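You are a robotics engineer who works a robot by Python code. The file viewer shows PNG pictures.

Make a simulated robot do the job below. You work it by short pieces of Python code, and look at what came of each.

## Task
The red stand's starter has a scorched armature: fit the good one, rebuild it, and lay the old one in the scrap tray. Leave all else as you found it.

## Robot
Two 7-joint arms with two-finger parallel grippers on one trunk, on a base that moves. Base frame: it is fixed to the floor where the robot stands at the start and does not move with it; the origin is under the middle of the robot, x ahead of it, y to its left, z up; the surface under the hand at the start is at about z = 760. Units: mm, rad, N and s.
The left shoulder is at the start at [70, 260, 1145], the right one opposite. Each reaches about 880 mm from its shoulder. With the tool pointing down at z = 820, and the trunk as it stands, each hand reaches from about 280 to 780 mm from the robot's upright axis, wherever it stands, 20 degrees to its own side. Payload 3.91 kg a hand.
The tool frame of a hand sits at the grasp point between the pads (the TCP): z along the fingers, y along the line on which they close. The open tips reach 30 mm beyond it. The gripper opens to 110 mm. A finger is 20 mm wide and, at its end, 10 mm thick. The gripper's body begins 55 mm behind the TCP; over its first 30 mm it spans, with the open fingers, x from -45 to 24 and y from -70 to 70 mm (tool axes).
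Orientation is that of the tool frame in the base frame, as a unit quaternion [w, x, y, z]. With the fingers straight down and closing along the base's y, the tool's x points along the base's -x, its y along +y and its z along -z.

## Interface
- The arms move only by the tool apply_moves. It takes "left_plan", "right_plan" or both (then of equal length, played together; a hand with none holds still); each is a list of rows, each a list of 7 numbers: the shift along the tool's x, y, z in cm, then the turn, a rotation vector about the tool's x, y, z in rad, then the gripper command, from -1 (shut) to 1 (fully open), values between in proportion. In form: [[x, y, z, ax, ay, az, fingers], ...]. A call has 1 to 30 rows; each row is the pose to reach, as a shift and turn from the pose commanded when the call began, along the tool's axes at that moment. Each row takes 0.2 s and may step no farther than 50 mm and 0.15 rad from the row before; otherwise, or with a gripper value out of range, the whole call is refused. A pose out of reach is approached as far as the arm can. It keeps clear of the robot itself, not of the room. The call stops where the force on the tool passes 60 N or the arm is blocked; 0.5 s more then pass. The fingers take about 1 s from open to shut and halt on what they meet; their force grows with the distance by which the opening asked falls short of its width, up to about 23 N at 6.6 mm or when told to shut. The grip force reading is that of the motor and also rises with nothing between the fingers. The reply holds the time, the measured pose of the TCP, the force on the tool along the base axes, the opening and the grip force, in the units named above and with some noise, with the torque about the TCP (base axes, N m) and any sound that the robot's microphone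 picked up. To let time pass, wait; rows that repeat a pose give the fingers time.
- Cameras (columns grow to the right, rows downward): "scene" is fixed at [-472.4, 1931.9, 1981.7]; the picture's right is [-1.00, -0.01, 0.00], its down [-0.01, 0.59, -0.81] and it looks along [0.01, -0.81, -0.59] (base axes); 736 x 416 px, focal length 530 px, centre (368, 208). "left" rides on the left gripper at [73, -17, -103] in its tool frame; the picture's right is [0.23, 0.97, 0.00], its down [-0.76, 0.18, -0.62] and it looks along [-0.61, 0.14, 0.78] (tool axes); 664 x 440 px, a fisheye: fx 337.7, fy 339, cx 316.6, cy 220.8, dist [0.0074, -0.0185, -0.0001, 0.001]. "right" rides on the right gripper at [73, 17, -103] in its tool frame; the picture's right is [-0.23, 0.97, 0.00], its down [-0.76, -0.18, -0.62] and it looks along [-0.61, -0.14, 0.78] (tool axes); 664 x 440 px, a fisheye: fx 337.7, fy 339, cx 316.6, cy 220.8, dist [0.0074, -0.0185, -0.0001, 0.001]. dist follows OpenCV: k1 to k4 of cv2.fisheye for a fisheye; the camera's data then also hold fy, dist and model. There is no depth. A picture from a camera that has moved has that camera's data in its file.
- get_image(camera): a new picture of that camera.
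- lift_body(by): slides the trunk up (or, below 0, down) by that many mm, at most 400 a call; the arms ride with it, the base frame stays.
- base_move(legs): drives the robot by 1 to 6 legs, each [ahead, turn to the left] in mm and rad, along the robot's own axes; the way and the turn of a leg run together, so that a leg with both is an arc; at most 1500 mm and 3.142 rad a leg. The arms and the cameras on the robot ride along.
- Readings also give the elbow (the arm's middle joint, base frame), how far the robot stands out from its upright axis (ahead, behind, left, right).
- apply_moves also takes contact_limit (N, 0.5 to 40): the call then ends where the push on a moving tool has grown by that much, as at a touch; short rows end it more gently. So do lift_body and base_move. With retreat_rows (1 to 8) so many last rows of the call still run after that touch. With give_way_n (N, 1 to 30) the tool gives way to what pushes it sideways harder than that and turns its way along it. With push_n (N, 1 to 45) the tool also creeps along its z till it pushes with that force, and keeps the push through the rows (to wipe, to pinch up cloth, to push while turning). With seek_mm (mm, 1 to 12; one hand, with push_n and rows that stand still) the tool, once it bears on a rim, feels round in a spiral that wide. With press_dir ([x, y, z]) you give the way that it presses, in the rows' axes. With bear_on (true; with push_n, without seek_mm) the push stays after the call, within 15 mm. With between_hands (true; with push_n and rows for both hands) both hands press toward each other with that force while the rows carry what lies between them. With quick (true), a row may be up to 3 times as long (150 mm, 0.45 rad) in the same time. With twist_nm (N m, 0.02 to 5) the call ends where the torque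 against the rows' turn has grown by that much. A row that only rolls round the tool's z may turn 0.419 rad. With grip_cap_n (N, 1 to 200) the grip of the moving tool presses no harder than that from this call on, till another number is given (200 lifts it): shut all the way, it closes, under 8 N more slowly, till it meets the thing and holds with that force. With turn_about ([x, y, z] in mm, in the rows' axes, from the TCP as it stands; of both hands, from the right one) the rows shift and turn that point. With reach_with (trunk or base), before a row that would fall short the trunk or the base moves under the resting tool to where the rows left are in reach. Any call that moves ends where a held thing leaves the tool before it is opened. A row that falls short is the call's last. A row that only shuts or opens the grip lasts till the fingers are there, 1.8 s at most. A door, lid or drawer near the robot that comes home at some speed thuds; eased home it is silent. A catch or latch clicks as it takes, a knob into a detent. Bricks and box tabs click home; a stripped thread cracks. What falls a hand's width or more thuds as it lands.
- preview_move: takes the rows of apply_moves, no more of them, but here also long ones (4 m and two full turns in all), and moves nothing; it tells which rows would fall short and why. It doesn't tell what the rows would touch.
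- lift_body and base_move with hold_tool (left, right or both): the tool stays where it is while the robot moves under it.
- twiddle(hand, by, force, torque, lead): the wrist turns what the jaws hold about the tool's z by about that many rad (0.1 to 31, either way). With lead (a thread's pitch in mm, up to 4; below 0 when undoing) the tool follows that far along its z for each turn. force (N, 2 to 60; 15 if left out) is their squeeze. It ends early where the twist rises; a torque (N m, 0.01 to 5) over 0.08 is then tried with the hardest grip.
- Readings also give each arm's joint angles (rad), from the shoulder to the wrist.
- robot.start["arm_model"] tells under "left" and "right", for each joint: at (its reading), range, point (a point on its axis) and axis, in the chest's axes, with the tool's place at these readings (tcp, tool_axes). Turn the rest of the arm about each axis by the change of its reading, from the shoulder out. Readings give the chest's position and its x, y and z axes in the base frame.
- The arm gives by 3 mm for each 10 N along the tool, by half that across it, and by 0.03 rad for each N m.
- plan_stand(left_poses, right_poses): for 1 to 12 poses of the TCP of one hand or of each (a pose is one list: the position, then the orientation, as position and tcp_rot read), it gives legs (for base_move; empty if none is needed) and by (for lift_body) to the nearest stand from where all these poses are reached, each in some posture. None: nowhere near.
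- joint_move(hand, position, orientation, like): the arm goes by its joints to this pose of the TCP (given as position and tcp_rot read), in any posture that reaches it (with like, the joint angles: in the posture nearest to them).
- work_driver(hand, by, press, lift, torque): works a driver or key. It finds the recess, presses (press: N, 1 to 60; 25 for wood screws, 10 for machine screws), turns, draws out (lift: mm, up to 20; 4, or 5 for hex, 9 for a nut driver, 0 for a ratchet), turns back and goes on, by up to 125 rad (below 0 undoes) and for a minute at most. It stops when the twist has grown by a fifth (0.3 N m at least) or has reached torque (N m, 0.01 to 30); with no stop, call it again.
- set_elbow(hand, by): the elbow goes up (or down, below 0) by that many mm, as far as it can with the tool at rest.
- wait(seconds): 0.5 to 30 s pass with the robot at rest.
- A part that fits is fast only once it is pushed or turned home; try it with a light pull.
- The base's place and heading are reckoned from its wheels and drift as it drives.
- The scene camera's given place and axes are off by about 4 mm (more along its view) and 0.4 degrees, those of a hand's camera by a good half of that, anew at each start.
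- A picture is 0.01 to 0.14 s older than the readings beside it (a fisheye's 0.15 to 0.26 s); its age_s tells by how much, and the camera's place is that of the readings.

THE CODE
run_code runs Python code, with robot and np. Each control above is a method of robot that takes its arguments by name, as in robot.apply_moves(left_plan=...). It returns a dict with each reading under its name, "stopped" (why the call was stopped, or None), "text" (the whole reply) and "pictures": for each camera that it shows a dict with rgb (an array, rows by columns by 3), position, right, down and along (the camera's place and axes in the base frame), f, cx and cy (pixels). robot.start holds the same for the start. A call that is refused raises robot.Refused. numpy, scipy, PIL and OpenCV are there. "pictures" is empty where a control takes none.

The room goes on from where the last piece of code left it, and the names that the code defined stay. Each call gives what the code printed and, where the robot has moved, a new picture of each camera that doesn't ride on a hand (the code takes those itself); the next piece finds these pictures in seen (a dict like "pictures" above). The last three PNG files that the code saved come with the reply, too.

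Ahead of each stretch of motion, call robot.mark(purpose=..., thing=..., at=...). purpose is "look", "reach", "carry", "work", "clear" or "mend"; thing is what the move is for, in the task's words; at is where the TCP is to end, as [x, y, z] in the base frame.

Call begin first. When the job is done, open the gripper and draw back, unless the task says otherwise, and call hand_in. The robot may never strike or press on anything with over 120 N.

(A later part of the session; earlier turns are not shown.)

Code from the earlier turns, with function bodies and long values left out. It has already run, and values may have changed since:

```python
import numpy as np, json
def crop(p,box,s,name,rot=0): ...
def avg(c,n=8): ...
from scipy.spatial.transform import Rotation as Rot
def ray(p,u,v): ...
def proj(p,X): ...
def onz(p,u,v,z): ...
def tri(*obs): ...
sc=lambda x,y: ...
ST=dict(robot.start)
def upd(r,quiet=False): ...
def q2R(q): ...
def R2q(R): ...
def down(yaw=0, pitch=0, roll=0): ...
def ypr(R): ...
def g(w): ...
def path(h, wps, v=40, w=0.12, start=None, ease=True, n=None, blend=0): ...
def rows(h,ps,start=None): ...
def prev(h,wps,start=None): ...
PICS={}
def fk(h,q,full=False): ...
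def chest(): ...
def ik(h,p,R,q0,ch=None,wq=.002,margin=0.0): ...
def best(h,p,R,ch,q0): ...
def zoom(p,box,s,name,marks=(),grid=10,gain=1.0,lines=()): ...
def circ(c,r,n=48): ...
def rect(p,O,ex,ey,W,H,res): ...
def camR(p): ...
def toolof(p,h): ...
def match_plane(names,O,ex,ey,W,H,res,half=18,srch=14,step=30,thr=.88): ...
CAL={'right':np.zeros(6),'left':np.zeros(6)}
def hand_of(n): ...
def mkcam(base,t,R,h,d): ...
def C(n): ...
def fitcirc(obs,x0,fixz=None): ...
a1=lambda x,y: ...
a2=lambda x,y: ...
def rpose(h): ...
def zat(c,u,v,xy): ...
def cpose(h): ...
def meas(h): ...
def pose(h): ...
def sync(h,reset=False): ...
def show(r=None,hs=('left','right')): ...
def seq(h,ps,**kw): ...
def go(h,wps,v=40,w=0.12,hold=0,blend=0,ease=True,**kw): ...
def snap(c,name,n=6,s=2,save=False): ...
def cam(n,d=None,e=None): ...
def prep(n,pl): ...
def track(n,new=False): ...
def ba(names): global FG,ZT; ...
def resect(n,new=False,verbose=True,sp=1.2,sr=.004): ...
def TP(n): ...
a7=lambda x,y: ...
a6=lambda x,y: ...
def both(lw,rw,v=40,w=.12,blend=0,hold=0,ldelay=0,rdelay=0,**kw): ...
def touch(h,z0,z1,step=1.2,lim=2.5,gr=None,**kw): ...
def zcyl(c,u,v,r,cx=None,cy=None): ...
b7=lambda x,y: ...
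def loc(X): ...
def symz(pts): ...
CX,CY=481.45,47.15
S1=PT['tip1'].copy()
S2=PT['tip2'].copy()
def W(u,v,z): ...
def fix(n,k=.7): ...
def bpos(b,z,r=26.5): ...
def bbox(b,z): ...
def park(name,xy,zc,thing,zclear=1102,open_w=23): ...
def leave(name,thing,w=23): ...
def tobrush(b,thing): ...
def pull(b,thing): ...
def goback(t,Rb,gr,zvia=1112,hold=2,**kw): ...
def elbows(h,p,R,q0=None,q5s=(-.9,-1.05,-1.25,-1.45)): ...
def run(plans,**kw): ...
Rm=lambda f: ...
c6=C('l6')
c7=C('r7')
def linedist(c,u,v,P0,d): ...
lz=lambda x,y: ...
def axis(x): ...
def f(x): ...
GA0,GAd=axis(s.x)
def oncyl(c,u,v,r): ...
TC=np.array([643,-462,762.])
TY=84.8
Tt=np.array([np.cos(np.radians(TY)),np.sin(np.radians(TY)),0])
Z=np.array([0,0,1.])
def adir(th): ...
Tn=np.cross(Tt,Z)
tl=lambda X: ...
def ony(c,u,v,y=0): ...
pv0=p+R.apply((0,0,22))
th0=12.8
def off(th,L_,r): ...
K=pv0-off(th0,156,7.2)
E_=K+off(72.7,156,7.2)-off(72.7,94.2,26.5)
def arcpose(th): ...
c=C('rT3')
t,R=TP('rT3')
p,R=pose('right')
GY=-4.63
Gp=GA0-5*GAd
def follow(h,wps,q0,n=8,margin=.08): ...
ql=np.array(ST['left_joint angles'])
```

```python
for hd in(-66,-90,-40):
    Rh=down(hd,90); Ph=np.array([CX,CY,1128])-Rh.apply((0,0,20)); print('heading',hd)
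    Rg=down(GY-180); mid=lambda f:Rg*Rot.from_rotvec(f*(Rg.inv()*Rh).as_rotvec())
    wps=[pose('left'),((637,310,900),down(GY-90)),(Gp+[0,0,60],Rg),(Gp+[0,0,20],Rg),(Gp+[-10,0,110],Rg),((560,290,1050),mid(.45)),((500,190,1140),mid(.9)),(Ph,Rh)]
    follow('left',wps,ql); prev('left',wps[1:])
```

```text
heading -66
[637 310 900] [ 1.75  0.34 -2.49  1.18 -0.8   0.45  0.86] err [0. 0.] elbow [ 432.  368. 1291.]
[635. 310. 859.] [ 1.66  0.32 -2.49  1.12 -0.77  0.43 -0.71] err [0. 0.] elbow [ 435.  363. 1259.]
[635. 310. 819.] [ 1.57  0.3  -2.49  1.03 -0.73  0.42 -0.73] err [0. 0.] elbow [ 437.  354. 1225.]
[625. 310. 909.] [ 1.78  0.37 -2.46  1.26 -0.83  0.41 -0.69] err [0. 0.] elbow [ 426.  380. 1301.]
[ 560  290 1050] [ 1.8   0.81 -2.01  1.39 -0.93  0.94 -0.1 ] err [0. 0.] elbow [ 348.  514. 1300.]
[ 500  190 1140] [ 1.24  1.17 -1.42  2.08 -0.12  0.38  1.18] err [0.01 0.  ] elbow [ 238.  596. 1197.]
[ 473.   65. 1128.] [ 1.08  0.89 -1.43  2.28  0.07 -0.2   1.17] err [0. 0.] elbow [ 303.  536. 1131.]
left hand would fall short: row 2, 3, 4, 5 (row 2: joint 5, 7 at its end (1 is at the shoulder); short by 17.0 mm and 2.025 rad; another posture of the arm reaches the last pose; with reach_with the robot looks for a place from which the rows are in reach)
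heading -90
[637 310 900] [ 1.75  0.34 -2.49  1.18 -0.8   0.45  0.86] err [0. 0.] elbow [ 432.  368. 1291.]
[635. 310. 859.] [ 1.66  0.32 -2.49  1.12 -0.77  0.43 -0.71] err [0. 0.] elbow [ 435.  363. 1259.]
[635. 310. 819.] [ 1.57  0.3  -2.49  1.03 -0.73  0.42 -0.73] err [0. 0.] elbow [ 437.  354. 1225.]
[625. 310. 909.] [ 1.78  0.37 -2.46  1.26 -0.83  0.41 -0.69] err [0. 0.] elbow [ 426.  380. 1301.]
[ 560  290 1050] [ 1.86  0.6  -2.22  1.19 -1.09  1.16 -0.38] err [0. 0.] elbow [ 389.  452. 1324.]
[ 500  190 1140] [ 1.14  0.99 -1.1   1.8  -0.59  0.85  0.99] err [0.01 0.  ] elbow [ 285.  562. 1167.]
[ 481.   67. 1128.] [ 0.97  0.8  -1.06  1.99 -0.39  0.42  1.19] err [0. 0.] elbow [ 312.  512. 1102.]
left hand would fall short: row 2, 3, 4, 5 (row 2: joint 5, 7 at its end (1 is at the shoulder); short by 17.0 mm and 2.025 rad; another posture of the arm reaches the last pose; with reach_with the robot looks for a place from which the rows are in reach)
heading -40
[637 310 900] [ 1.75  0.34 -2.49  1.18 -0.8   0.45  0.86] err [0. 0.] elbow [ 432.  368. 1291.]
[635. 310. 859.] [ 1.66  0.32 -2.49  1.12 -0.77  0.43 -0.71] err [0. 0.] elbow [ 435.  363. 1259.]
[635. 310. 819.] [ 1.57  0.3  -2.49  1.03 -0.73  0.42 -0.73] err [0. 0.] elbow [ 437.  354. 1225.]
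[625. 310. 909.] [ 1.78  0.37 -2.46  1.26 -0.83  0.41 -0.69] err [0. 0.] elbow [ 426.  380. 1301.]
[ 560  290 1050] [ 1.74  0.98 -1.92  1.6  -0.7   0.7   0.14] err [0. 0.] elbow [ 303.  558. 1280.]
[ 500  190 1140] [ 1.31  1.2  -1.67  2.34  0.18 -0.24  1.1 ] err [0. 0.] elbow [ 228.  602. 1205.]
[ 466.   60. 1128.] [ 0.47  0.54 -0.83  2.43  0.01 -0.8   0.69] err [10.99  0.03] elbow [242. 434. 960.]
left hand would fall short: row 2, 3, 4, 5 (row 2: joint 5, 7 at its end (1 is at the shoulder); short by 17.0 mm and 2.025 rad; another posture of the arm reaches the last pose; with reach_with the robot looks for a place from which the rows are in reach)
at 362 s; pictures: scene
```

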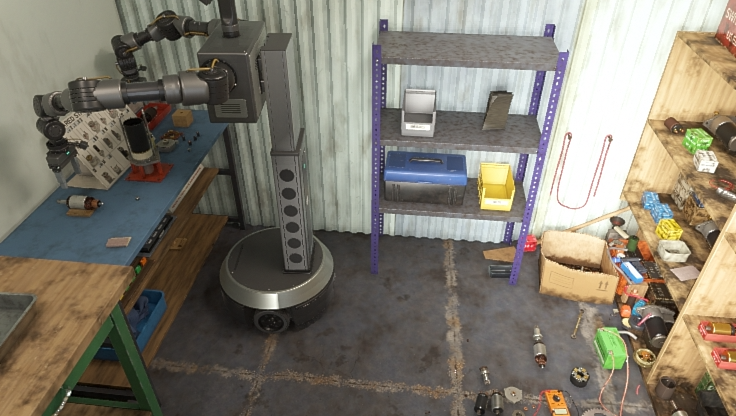

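```python
def rows(h,ps,start=None):
    p0,Ra=start or pose(h); out=[]; last=np.zeros(3)
    for p,R,gr in ps:
        rv=(Ra.inv()*R).as_rotvec(); a=np.linalg.norm(rv)
        if a>1e-6:
            alt=rv*(a-2*np.pi)/a
            if np.linalg.norm(alt-last)<np.linalg.norm(rv-last): rv=alt
        last=rv; out.append([*map(float,Ra.inv().apply(p-p0)/10),*map(float,rv),float(np.clip(gr,-1,1))])
    return out
print('rail',tri((c7,511.5,124),(c6,286.5,30)),tri((c7,507.5,177),(c6,264.3,135)))
HD=-80; Rh=down(HD,90); Ph=np.array([CX,CY,1135])-Rh.apply((0,0,18)); Rg=down(GY-180); mid=lambda f:Rg*Rot.from_rotvec(f*(Rg.inv()*Rh).as_rotvec())
LW=[(Gp+[-10,0,110],Rg),((560,290,1050),mid(.45)),((505,190,1145),mid(.9)),(Ph,Rh)]
prev('left',[((637,310,900),down(GY-90)),(Gp+[0,0,60],Rg),(Gp+[0,0,18],Rg)]+LW)
RW=[((600,-385,1060),down(100)),((540,-250,1200),down(130)),((490,-60,1270),down(175)),((CX,CY,1280),down(190))]
prev('right',RW+[((CX,CY,1220),down(190))])
for p,R in RW: print(p,[(e[1].round().tolist(),e[0][[1,5,6]].round(2).tolist()) for e in elbows('right',np.array(p,float),R,q5s=(-1.0,-1.4))])
```

```text
rail (array([595.6, 277.5, 759.7]), [0.2, 0.2]) (array([687.7, 270.8, 762.2]), [1.1, 1.1])
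every row is in reach
every row is in reach
(600, -385, 1060) [([368.0, -436.0, 1405.0], [0.53, 0.56, 0.64]), ([374.0, -464.0, 1350.0], [0.64, 0.34, 0.45])]
(540, -250, 1200) [([317.0, -371.0, 1516.0], [0.35, 0.76, 0.49]), ([346.0, -403.0, 1468.0], [0.46, 0.62, 0.36])]
(490, -60, 1270) [([299.0, -249.0, 1552.0], [0.04, 0.96, 0.05]), ([339.0, -262.0, 1517.0], [0.08, 0.82, -0.12])]
(481.45, 47.15, 1280) [([293.0, -153.0, 1538.0], [-0.22, 1.08, -0.15]), ([321.0, -152.0, 1513.0], [-0.21, 0.95, -0.39])]
at 362 s; pictures: scene
```

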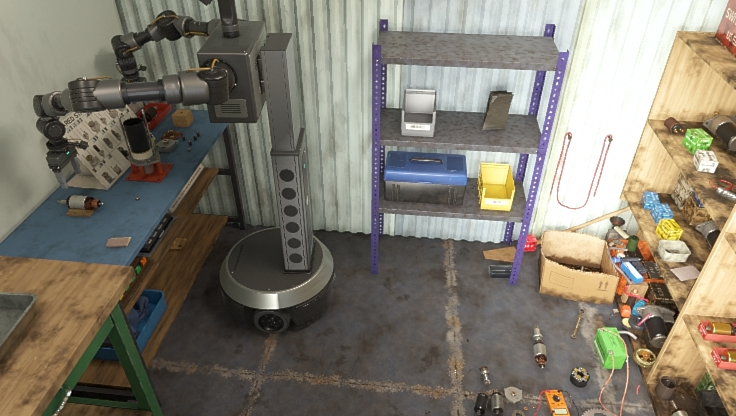

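```python
fix('l6',.8)
robot.mark(purpose='reach',thing='good armature (left); right hand back over the housing',at=list(Gp+[0,0,18]))
both([((637,310,915),down(GY-90),g(78)),(Gp+[0,0,75],down(GY-170),g(72)),(Gp+[0,0,58],Rg,g(72))],
     [((605,-380,1050),down(98)),((535,-240,1160),down(130)),((455,-50,1195),down(175),g(46)),((435,50,1195),down(190),g(46))],w=.135,blend=.8,hold=2)
snap('left','l7'); cl=resect('l7',True); snap('right','rI'); cr=resect('rI',True)
zoom(cl,(190,0,460,290),4,'a.png',gain=1.1,marks=[GA0+s_*GAd+Z*26.5 for s_ in(-29.5,28.5)]+[GA0+s_*GAd for s_ in(-87.7,90.4)])
u,v=proj(cr,(CX,CY,950)); zoom(cr,(int(u)-70,0,int(u)+70,100),10,'b.png',gain=2,marks=[(CX,CY,1007.5),(CX,CY,885),(CX,CY,865),S1,S2])
```

```text
t 367.9 stopped: None
l cmd [634.74 309.78 857.09] [175.41   0.07  -0.03] meas [633.92 309.32 857.1 ] [175.54   0.28  -0.13] F [-0.08, -0.12, -0.03] T [0.01, 0.0, 0.0] w 72.0 gf 0.1 q [1.574, 0.38, -2.21, 1.051, -1.005, 0.305, -0.894]
r cmd [ 435.91   51.31 1194.75] [-170.06    0.15    0.11] meas [ 436.83   52.62 1194.5 ] [-170.12    0.29    0.22] F [0.31, -0.32, -0.39] T [-0.01, 0.06, -0.02] w 46.4 gf 0.1 q [2.354, -0.133, -1.908, 1.628, -1.059, 0.754, 0.08]
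  | left joints allow a turn about the tool's z of: [2.269, -4.189]
  | right joints allow a turn about the tool's z of: [2.967, -3.316]
  | stops so far: 1
l7 marks {'sheet': 0, 'table': 16} rms 0.52 tcp [634.   310.38 857.18] [175.38   0.24  -0.14] sd [0.29 0.3  0.25] minus cmd [-0.74  0.6   0.1 ]
rI marks {'sheet': 0, 'table': 50} rms 0.24 tcp [ 436.52   51.68 1195.11] [-170.17    0.15    0.11] sd [0.92 0.55 0.28] minus cmd [0.61 0.37 0.35]
at 368 s; pictures: scene, a.png, b.png
```

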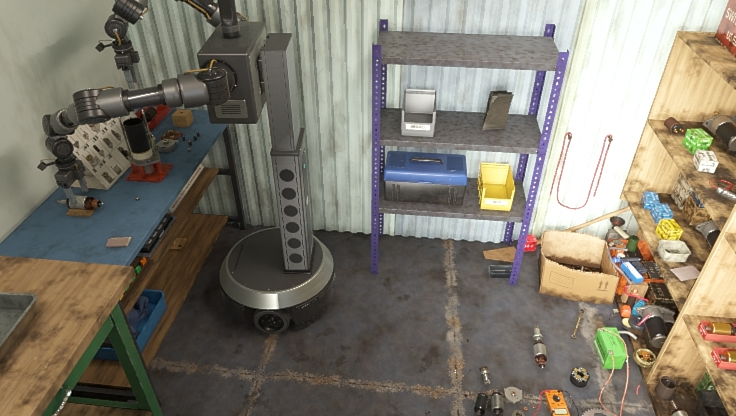

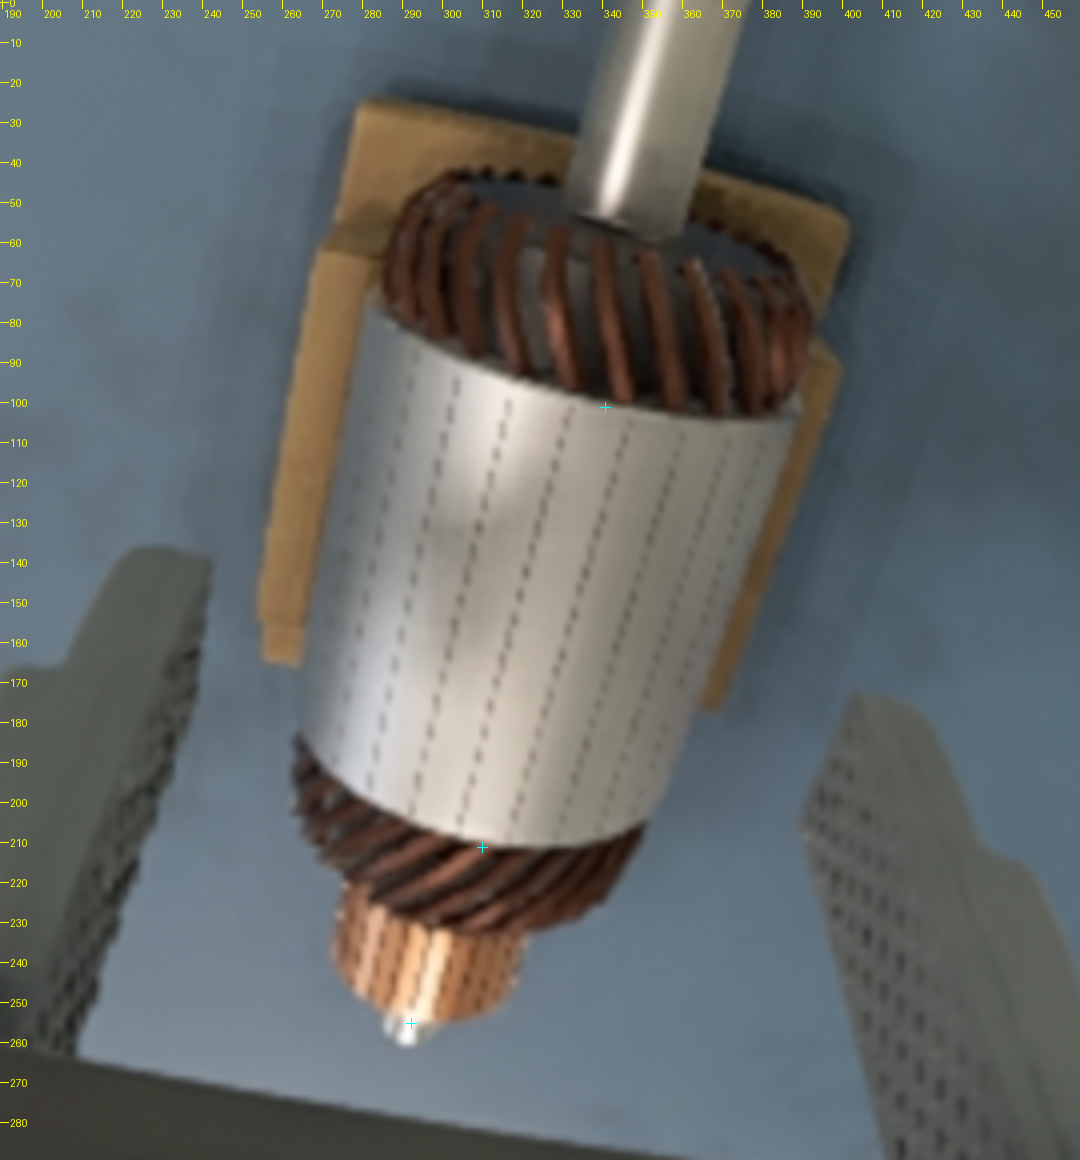

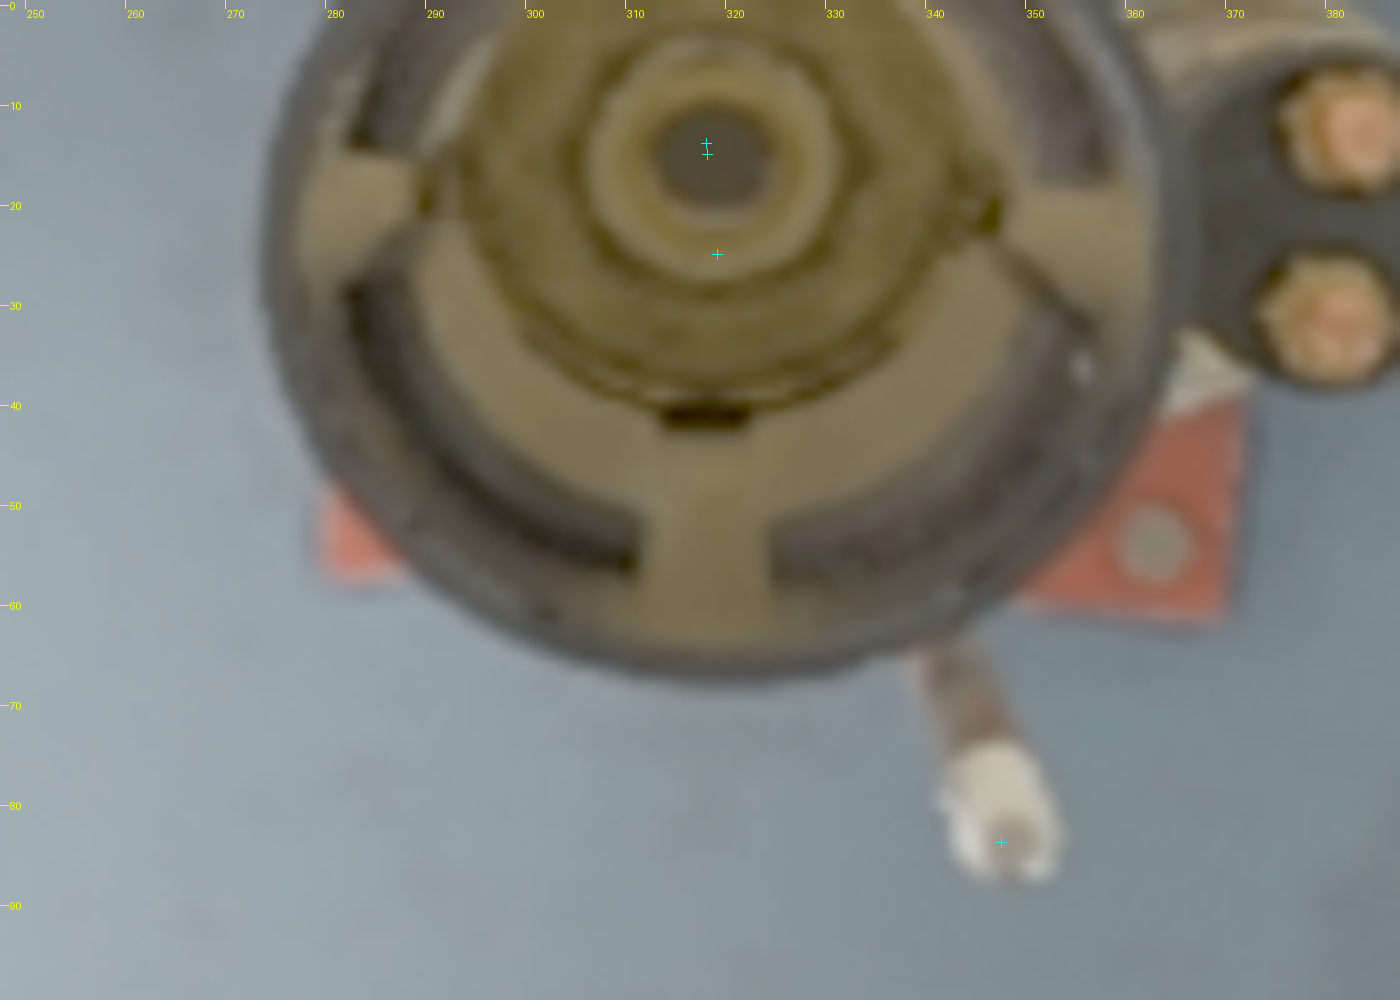

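```python
fix('l7',.8)
r=seq('left',[(Gp+[0,0,z],Rg,g(70)) for z in(52,44,36,29,24,21,19,18)],contact_limit=4,adapt=False)
p,R=pose('left'); seq('left',[(p,R,-1)]*2,adapt=False)
snap('left','l8'); cl=resect('l8')
if 50<ST['left_grip_width']<55:
    robot.mark(purpose='carry',thing='good armature, upright over the housing',at=list(Ph))
    seq('left',[(p+[0,0,z],R,-1) for z in(3,8,16,26,34,34,34)],adapt=False)
    snap('left','l9'); cl=C('l9'); zoom(C('l8'),(190,0,460,290),4,'a.png',gain=1.1); zoom(cl,(190,0,460,290),4,'b.png',gain=1.1)
```

```text
t 370.8 stopped: None
l cmd [635.02 309.94 817.08] [175.37  -0.     0.  ] meas [635.72 308.88 817.63] [175.47  -0.18  -0.17] F [0.3, 2.5, 0.5] T [0.09, -0.01, 0.0] w 70.9 gf 1.2 q [1.491, 0.346, -2.224, 0.958, -0.949, 0.298, -0.915]
  | left joints allow a turn about the tool's z of: [2.269, -4.538]
  | stops so far: 1
t 371.8 stopped: None
l cmd [635.02 309.94 817.08] [175.37  -0.     0.  ] meas [635.79 308.95 817.51] [175.49  -0.18  -0.28] F [0.28, 2.26, 0.82] T [0.37, -0.01, 0.0] w 69.3 gf 23.1 q [1.491, 0.344, -2.224, 0.955, -0.949, 0.298, -0.915]
  | left joints allow a turn about the tool's z of: [2.269, -4.538]
  | stops so far: 1
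l8 marks {'sheet': 0, 'table': 11} rms 0.4 tcp [635.81 309.6  816.36] [175.47  -0.06  -0.34] sd [0.24 0.32 0.21] minus cmd [ 0.8  -0.33 -0.72]
at 372 s; pictures: scene
```

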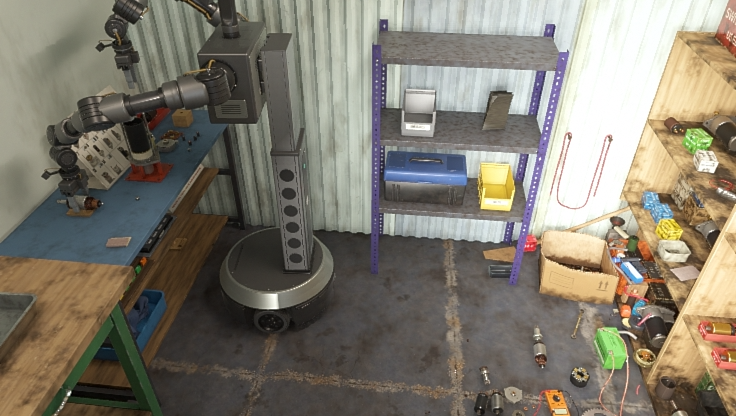

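```python
zoom(C('l8'),(170,0,480,290),4,'a.png',gain=1.2)
cl7=C('l7'); cl8=C('l8')
print(tri((cl7,268.5,62),(c6,372,80)),tri((cl7,399.5,90),(c6,277.7,59.5)),tri((cl7,279,24.5),(c6,343.5,151)),tri((cl7,254,155),(c6,375,54)))
```

```text
(array([645.4, 361.8, 674.7]), [6.6, 6.6]) (array([640.6, 257.1, 692.8]), [11.6, 11.6]) (array([690.2, 341.2, 767.4]), [0.1, 0.1]) (array([602.5, 349.6, 759.9]), [0.5, 0.5])
at 372 s; pictures: a.png
```

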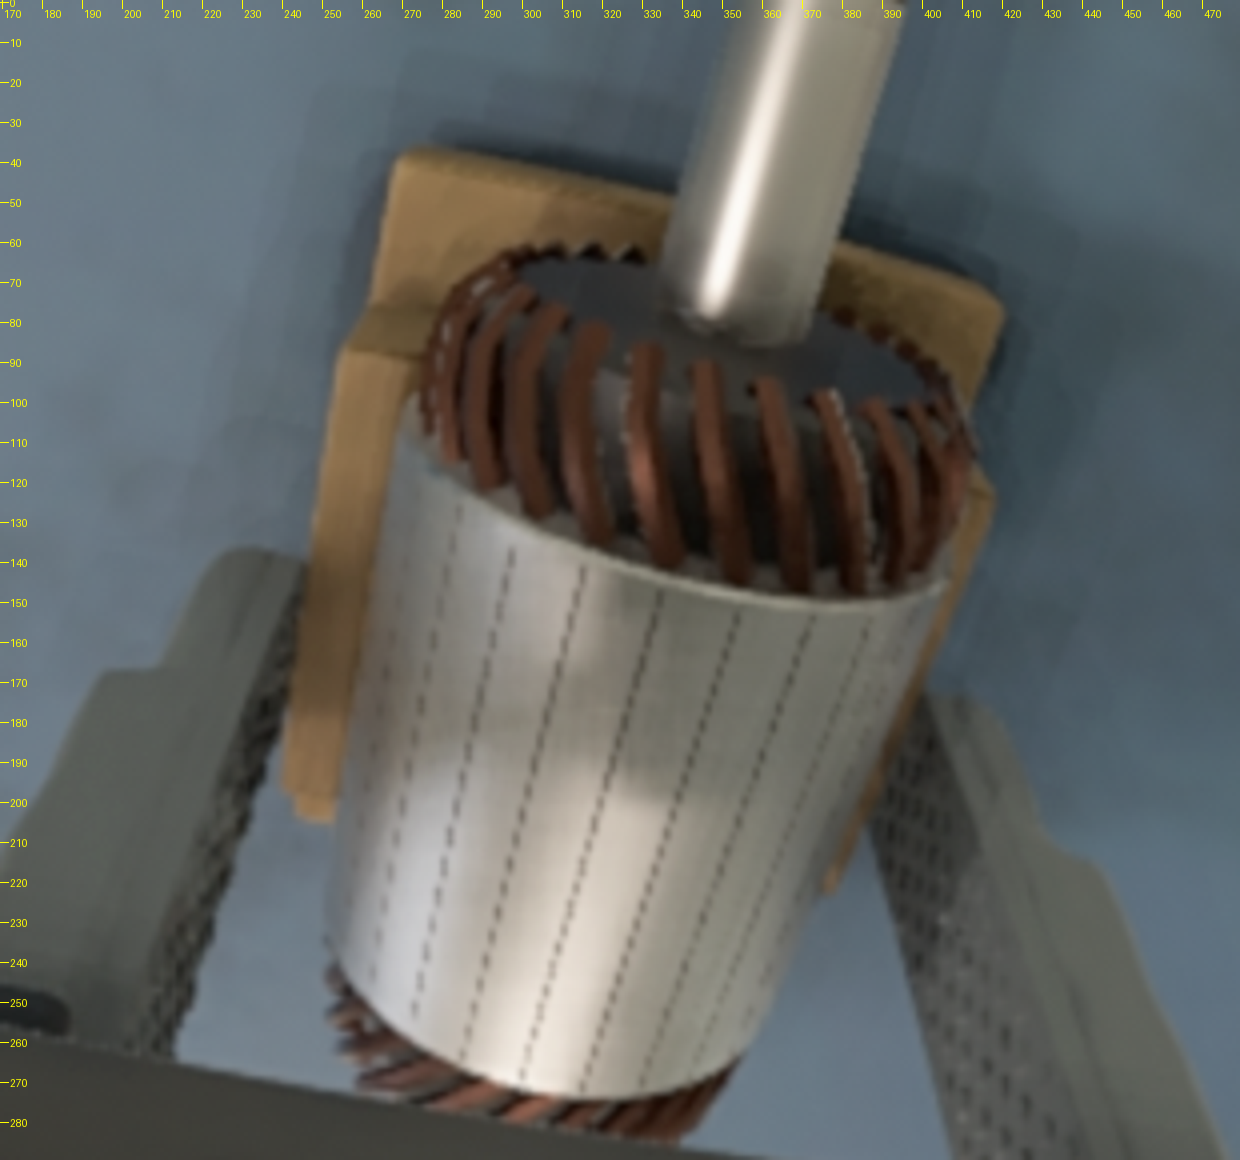

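```python
Gn=np.cross(Z,GAd)
def onlat(c,u,v,lat):
    o,d=ray(c,u,v); X=o+d*((GA0-o)@Gn+lat)/(d@Gn); return np.array([(X-GA0)@GAd,lat,X[2]]).round(1)
for lat in(34.5,35,35.5):
    print(onlat(cl8,254,86,lat),onlat(cl7,268.5,62,lat),onlat(cl8,418,123,-lat),onlat(cl7,399.5,90,-lat),onlat(cl8,239.7,196,lat),onlat(c6,277.7,59.5,-lat),onlat(c6,372,80,lat),onlat(cl8,269,37,lat),onlat(cl8,420.5,77,-lat))
print(tri((cl8,254,86),(cl7,268.5,62)),tri((cl8,418,123),(cl7,399.5,90)))
```

```text
[ 31.9  34.5 793. ] [ 32.   34.5 797.9] [ 30.7 -34.5 787. ] [ 30.6 -34.5 785.2] [-22.6  34.5 789.7] [-24.6 -34.5 797. ] [-25.2  34.5 789.3] [ 48.7  34.5 772.6] [ 47.4 -34.5 769.8]
[ 30.7  35.  789.1] [ 30.8  35.  792.6] [ 30.3 -35.  785.8] [ 30.2 -35.  783.6] [-25.5  35.  785.7] [-23. -35. 790.] [-24.6  35.  787. ] [ 48.  35. 768.] [ 47.2 -35.  768.4]
[ 29.5  35.5 785.2] [ 29.5  35.5 787.3] [ 29.9 -35.5 784.5] [ 29.9 -35.5 782. ] [-28.4  35.5 781.7] [-21.4 -35.5 783. ] [-24.1  35.5 784.7] [ 47.3  35.5 763.5] [ 47.  -35.5 767. ]
(array([670.5, 343.4, 779.4]), [0.0, 0.0]) (array([669.4, 274.5, 791.9]), [0.1, 0.1])
at 372 s; pictures: none, as the robot has not moved
```

```python
robot.mark(purpose='mend',thing='good armature, grip above the cradle',at=list(Gp+[0,0,23]))
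p,R=pose('left'); p2=p+[-.6,.4,5.8]
seq('left',[(p,R,g(75)),(p2,R,g(75)),(p2,R,g(70)),(p2,R,-1),(p2,R,-1),(p2,R,-1)],adapt=False)
snap('left','l8'); cl=resect('l8'); p=p2
if 50<ST['left_grip_width']<55:
    robot.mark(purpose='carry',thing='good armature, upright over the housing',at=list(Ph))
    seq('left',[(p+[0,0,z],R,-1) for z in(3,8,16,26,34,34,34)],adapt=False)
    snap('left','l9'); cl=C('l9'); zoom(cl,(190,0,460,290),4,'b.png',gain=1.1)
zoom(C('l8'),(190,0,460,290),4,'a.png',gain=1.1)
```

```text
t 373.8 stopped: None
l cmd [634.42 310.34 822.88] [175.37  -0.     0.  ] meas [636.53 308.56 823.98] [175.49  -0.36   0.12] F [0.69, 0.28, 0.33] T [0.0, 0.0, 0.01] w 53.6 gf 23.0 q [1.504, 0.356, -2.215, 0.977, -0.955, 0.297, -0.911]
  | left joints allow a turn about the tool's z of: [2.269, -4.538]
  | stops so far: 1
l8 marks {'sheet': 0, 'table': 14} rms 0.47 tcp [635.92 308.98 822.71] [175.45  -0.1    0.03] sd [0.24 0.24 0.22] minus cmd [ 1.5  -1.36 -0.17]
t 375.3 stopped: None
l cmd [634.42 310.34 856.88] [175.37  -0.     0.  ] meas [635.06 308.53 855.1 ] [175.41  -0.25   0.11] F [-0.07, -0.36, -9.45] T [0.03, -0.01, 0.01] w 53.6 gf 23.1 q [1.569, 0.386, -2.196, 1.056, -1.005, 0.288, -0.894]
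  | left joints allow a turn about the tool's z of: [2.269, -4.189]
  | stops so far: 1
at 375 s; pictures: scene, b.png, a.png
```

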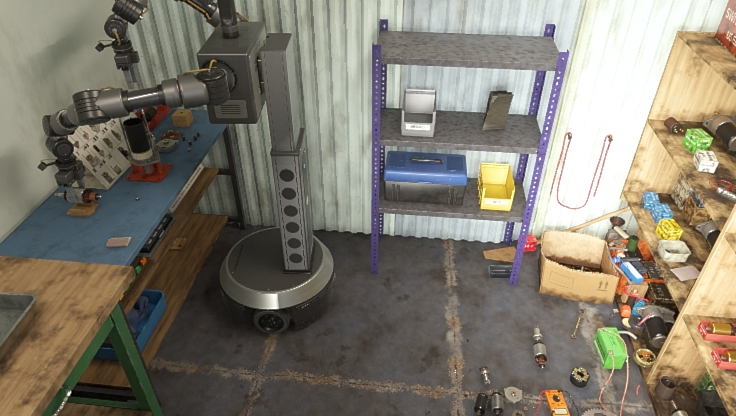

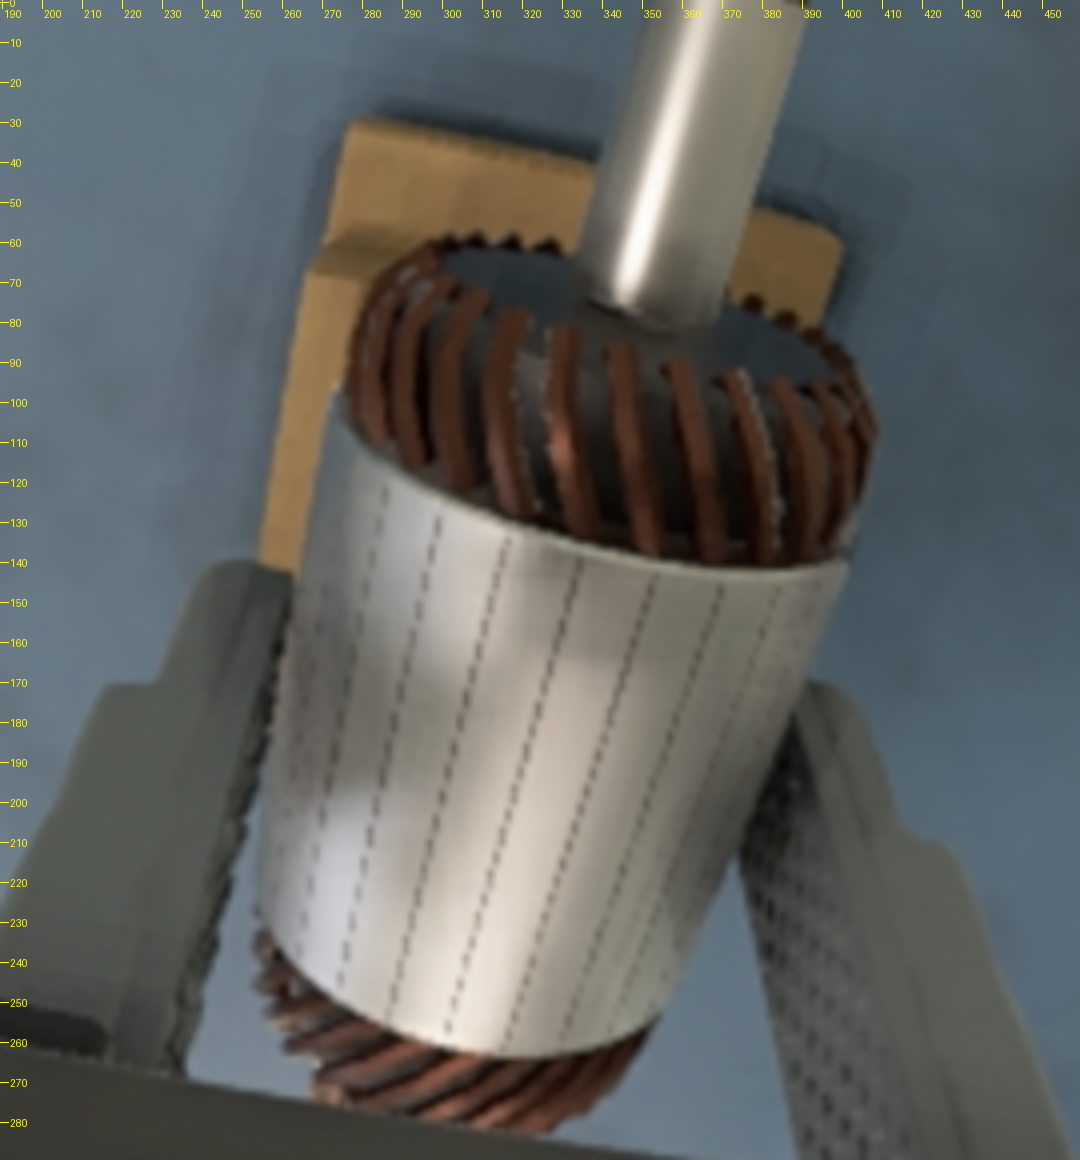

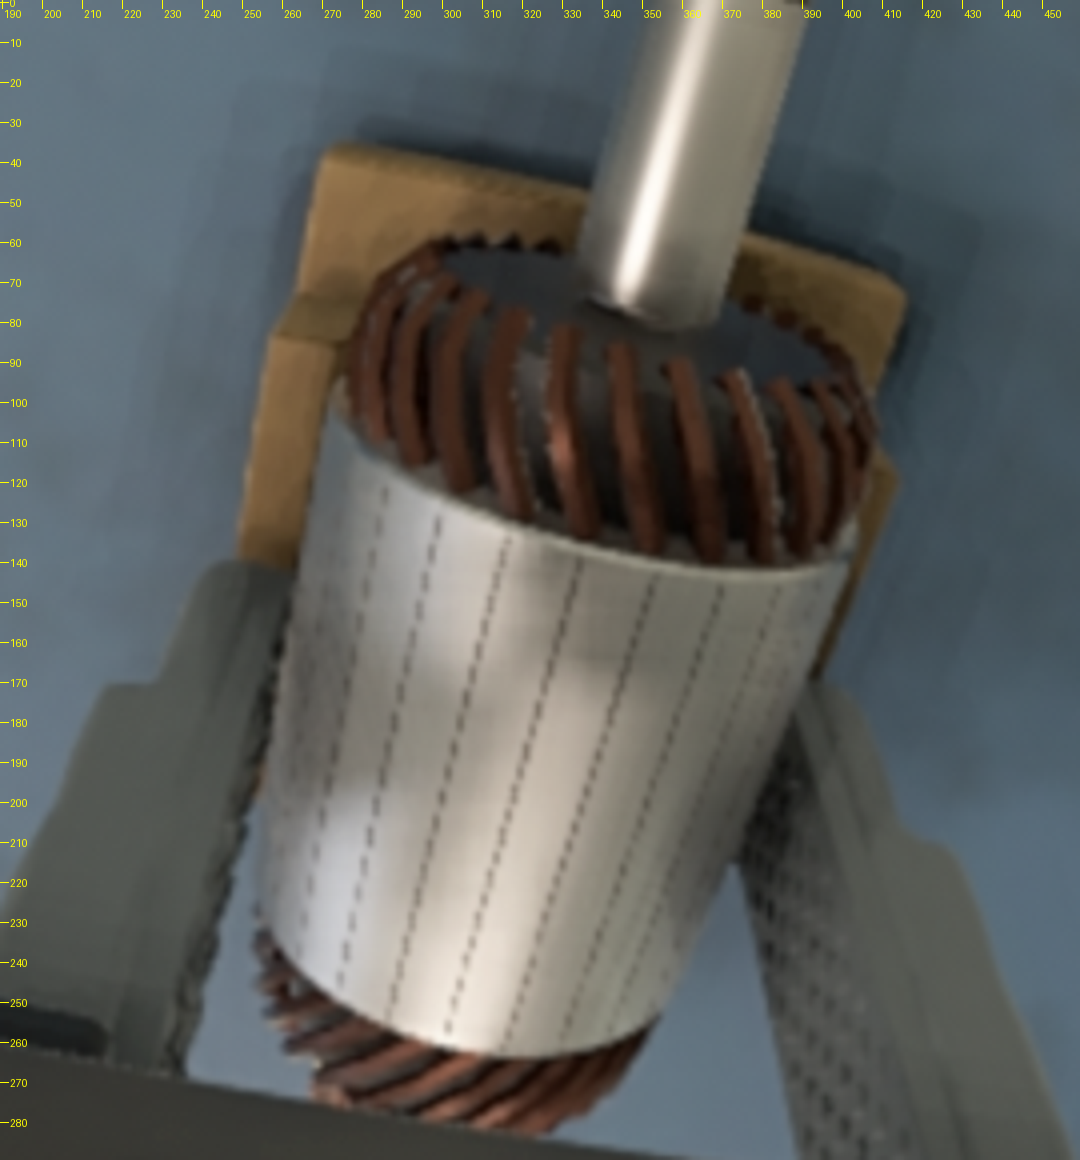

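```python
Ph=np.array([CX,CY,1135])-Rh.apply((0,0,23.6))
fix('rI',.5)
both([(Gp+[-10,0,115],Rg),((560,290,1050),mid(.45)),((505,190,1145),mid(.9)),(Ph,Rh)],[((450,49,1270),down(190)),((CX,CY,1280),down(190))],v=30,w=.11,blend=1.2,hold=2)
snap('left','l10'); cl=resect('l10',True); snap('right','rH1'); cr=resect('rH1',True)
t,R=TP('l10'); AM_=[t+R.apply((x,0,23.6)) for x in(-83.6,94.5)]; print(AM_)
crop(PICS['l10'],(0,0,664,440),2,'a.png'); zoom(cr,(220,0,420,230),6,'b.png',gain=1.2,marks=AM_+[S1,S2])
```

```text
t 381.6 stopped: None
l cmd [ 477.96   70.21 1135.38] [-176.67   89.96   96.68] meas [ 479.79   69.65 1136.52] [-176.66   89.85   96.69] F [0.12, -0.05, -9.4] T [0.22, 0.04, -0.04] w 53.6 gf 23.4 q [0.833, 0.796, -0.888, 2.128, -0.419, 0.162, 1.206]
r cmd [ 481.16   47.23 1279.95] [-169.88   -0.01    0.04] meas [ 480.3    47.46 1279.79] [-169.52   -0.05    0.17] F [-0.01, -0.02, -0.06] T [0.01, 0.02, -0.02] w 46.4 gf 0.0 q [2.499, -0.211, -2.073, 1.312, -1.115, 1.047, -0.22]
  | left joints allow a turn about the tool's z of: [4.189, -1.745]
  | right joints allow a turn about the tool's z of: [3.316, -2.793]
  | stops so far: 1
few marks 1
rH1 marks {'sheet': 0, 'table': 45} rms 0.24 tcp [ 481.59   47.27 1279.6 ] [-169.67   -0.23    0.14] sd [1.03 0.8  0.32] minus cmd [ 0.42  0.04 -0.35]
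[array([ 482.85,   46.68, 1219.56]), array([ 483.14,   46.7 , 1041.46])]
at 382 s; pictures: scene, a.png, b.png
```

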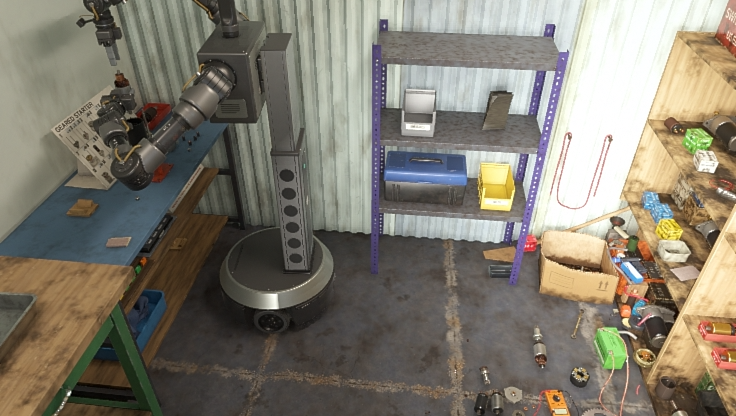

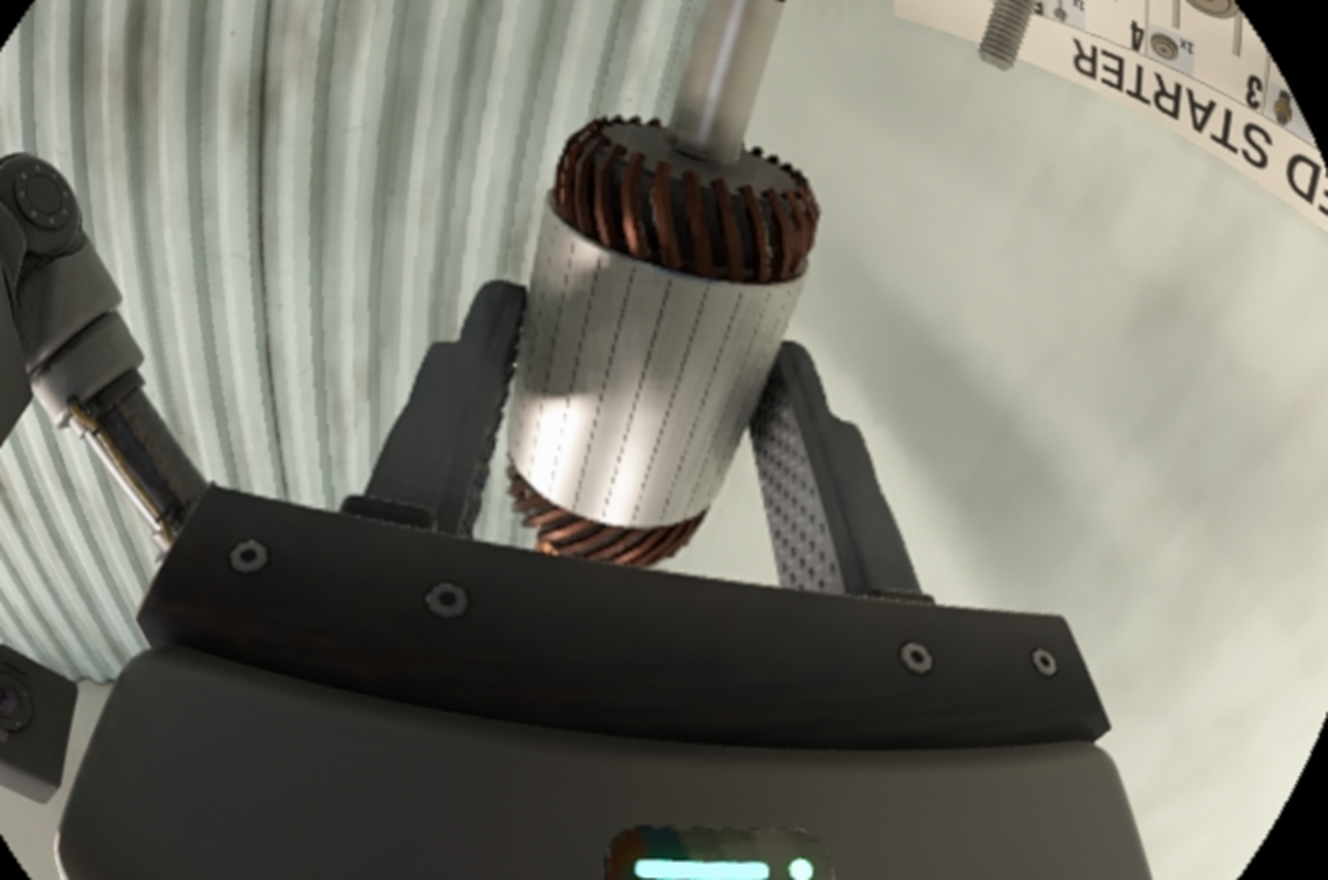

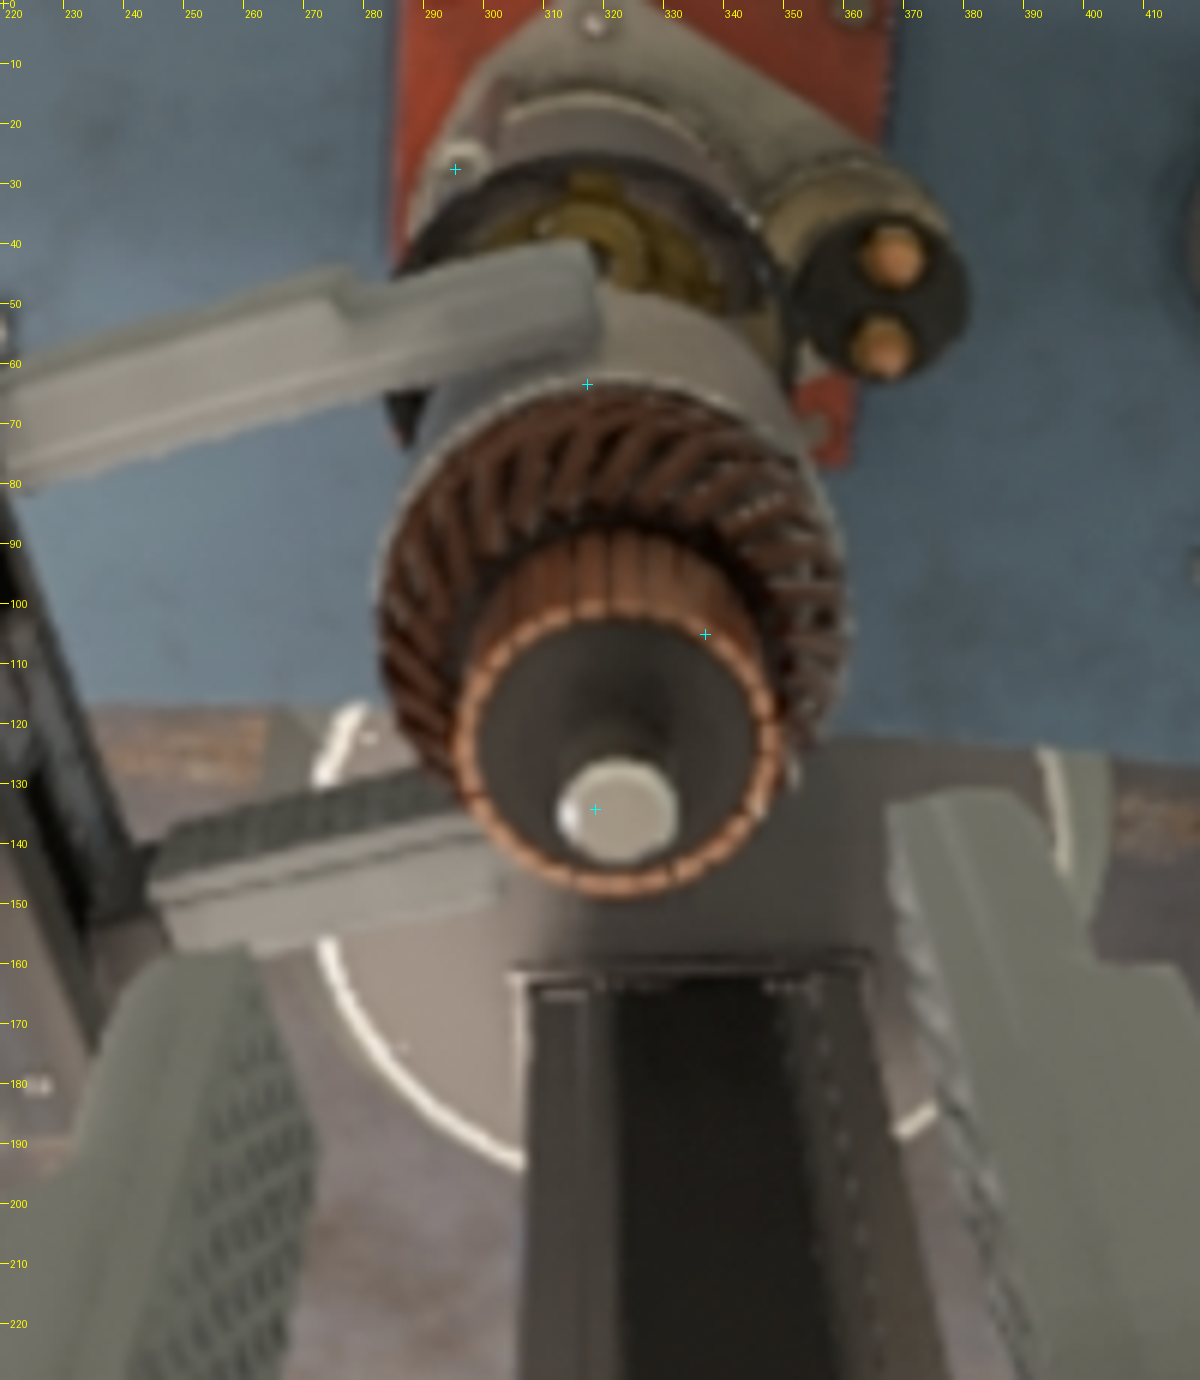

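```python
top=onz(cr,322.3,135,1219.5); print(top,top-TP('rH1')[0])
fix('rH1',1.0); Rr=down(190)
robot.mark(purpose='reach',thing='good armature, commutator',at=list(top-[0,0,2.5]))
go('right',[(top+[0,0,30],Rr,g(44)),(top+[0,0,-2.5],Rr,g(44))],v=13,hold=2)
snap('right','rH2'); cr=resect('rH2'); t,R=TP('rH2')
def circ_t(z,r,n=24,c0=(0,0)): a=np.linspace(0,2*np.pi,n,endpoint=False); return np.c_[c0[0]+r*np.cos(a),c0[1]+r*np.sin(a),z+0*a]
ct=mkcam(PICS['rH2'],np.zeros(3),Rot.identity(),'right',CAL['right'])
zoom(ct,(230,30,410,240),7,'a.png',gain=1.2,marks=[(0,0,-2.5)],lines=[circ_t(11.3,15),circ_t(55.7,26.5,36),circ_t(113.7,26.5,36)])
```

```text
[ 482.38   44.8  1219.5 ] [  0.79  -2.47 -60.1 ]
t 383.6 stopped: None
r cmd [ 482.     44.87 1216.84] [-170.03    0.08   -0.05] meas [ 480.84   45.06 1216.37] [-170.13    0.31   -0.2 ] F [0.02, -0.34, 0.18] T [0.03, 0.01, -0.02] w 44.3 gf 0.1 q [2.367, -0.155, -2.0, 1.452, -1.086, 0.848, -0.094]
  | right joints allow a turn about the tool's z of: [3.142, -2.618]
  | stops so far: 1
rH2 marks {'sheet': 0, 'table': 50} rms 0.28 tcp [ 480.92   45.38 1216.83] [-170.23    0.25   -0.4 ] sd [0.94 0.83 0.28] minus cmd [-1.07  0.52 -0.02]
at 384 s; pictures: scene, a.png
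```

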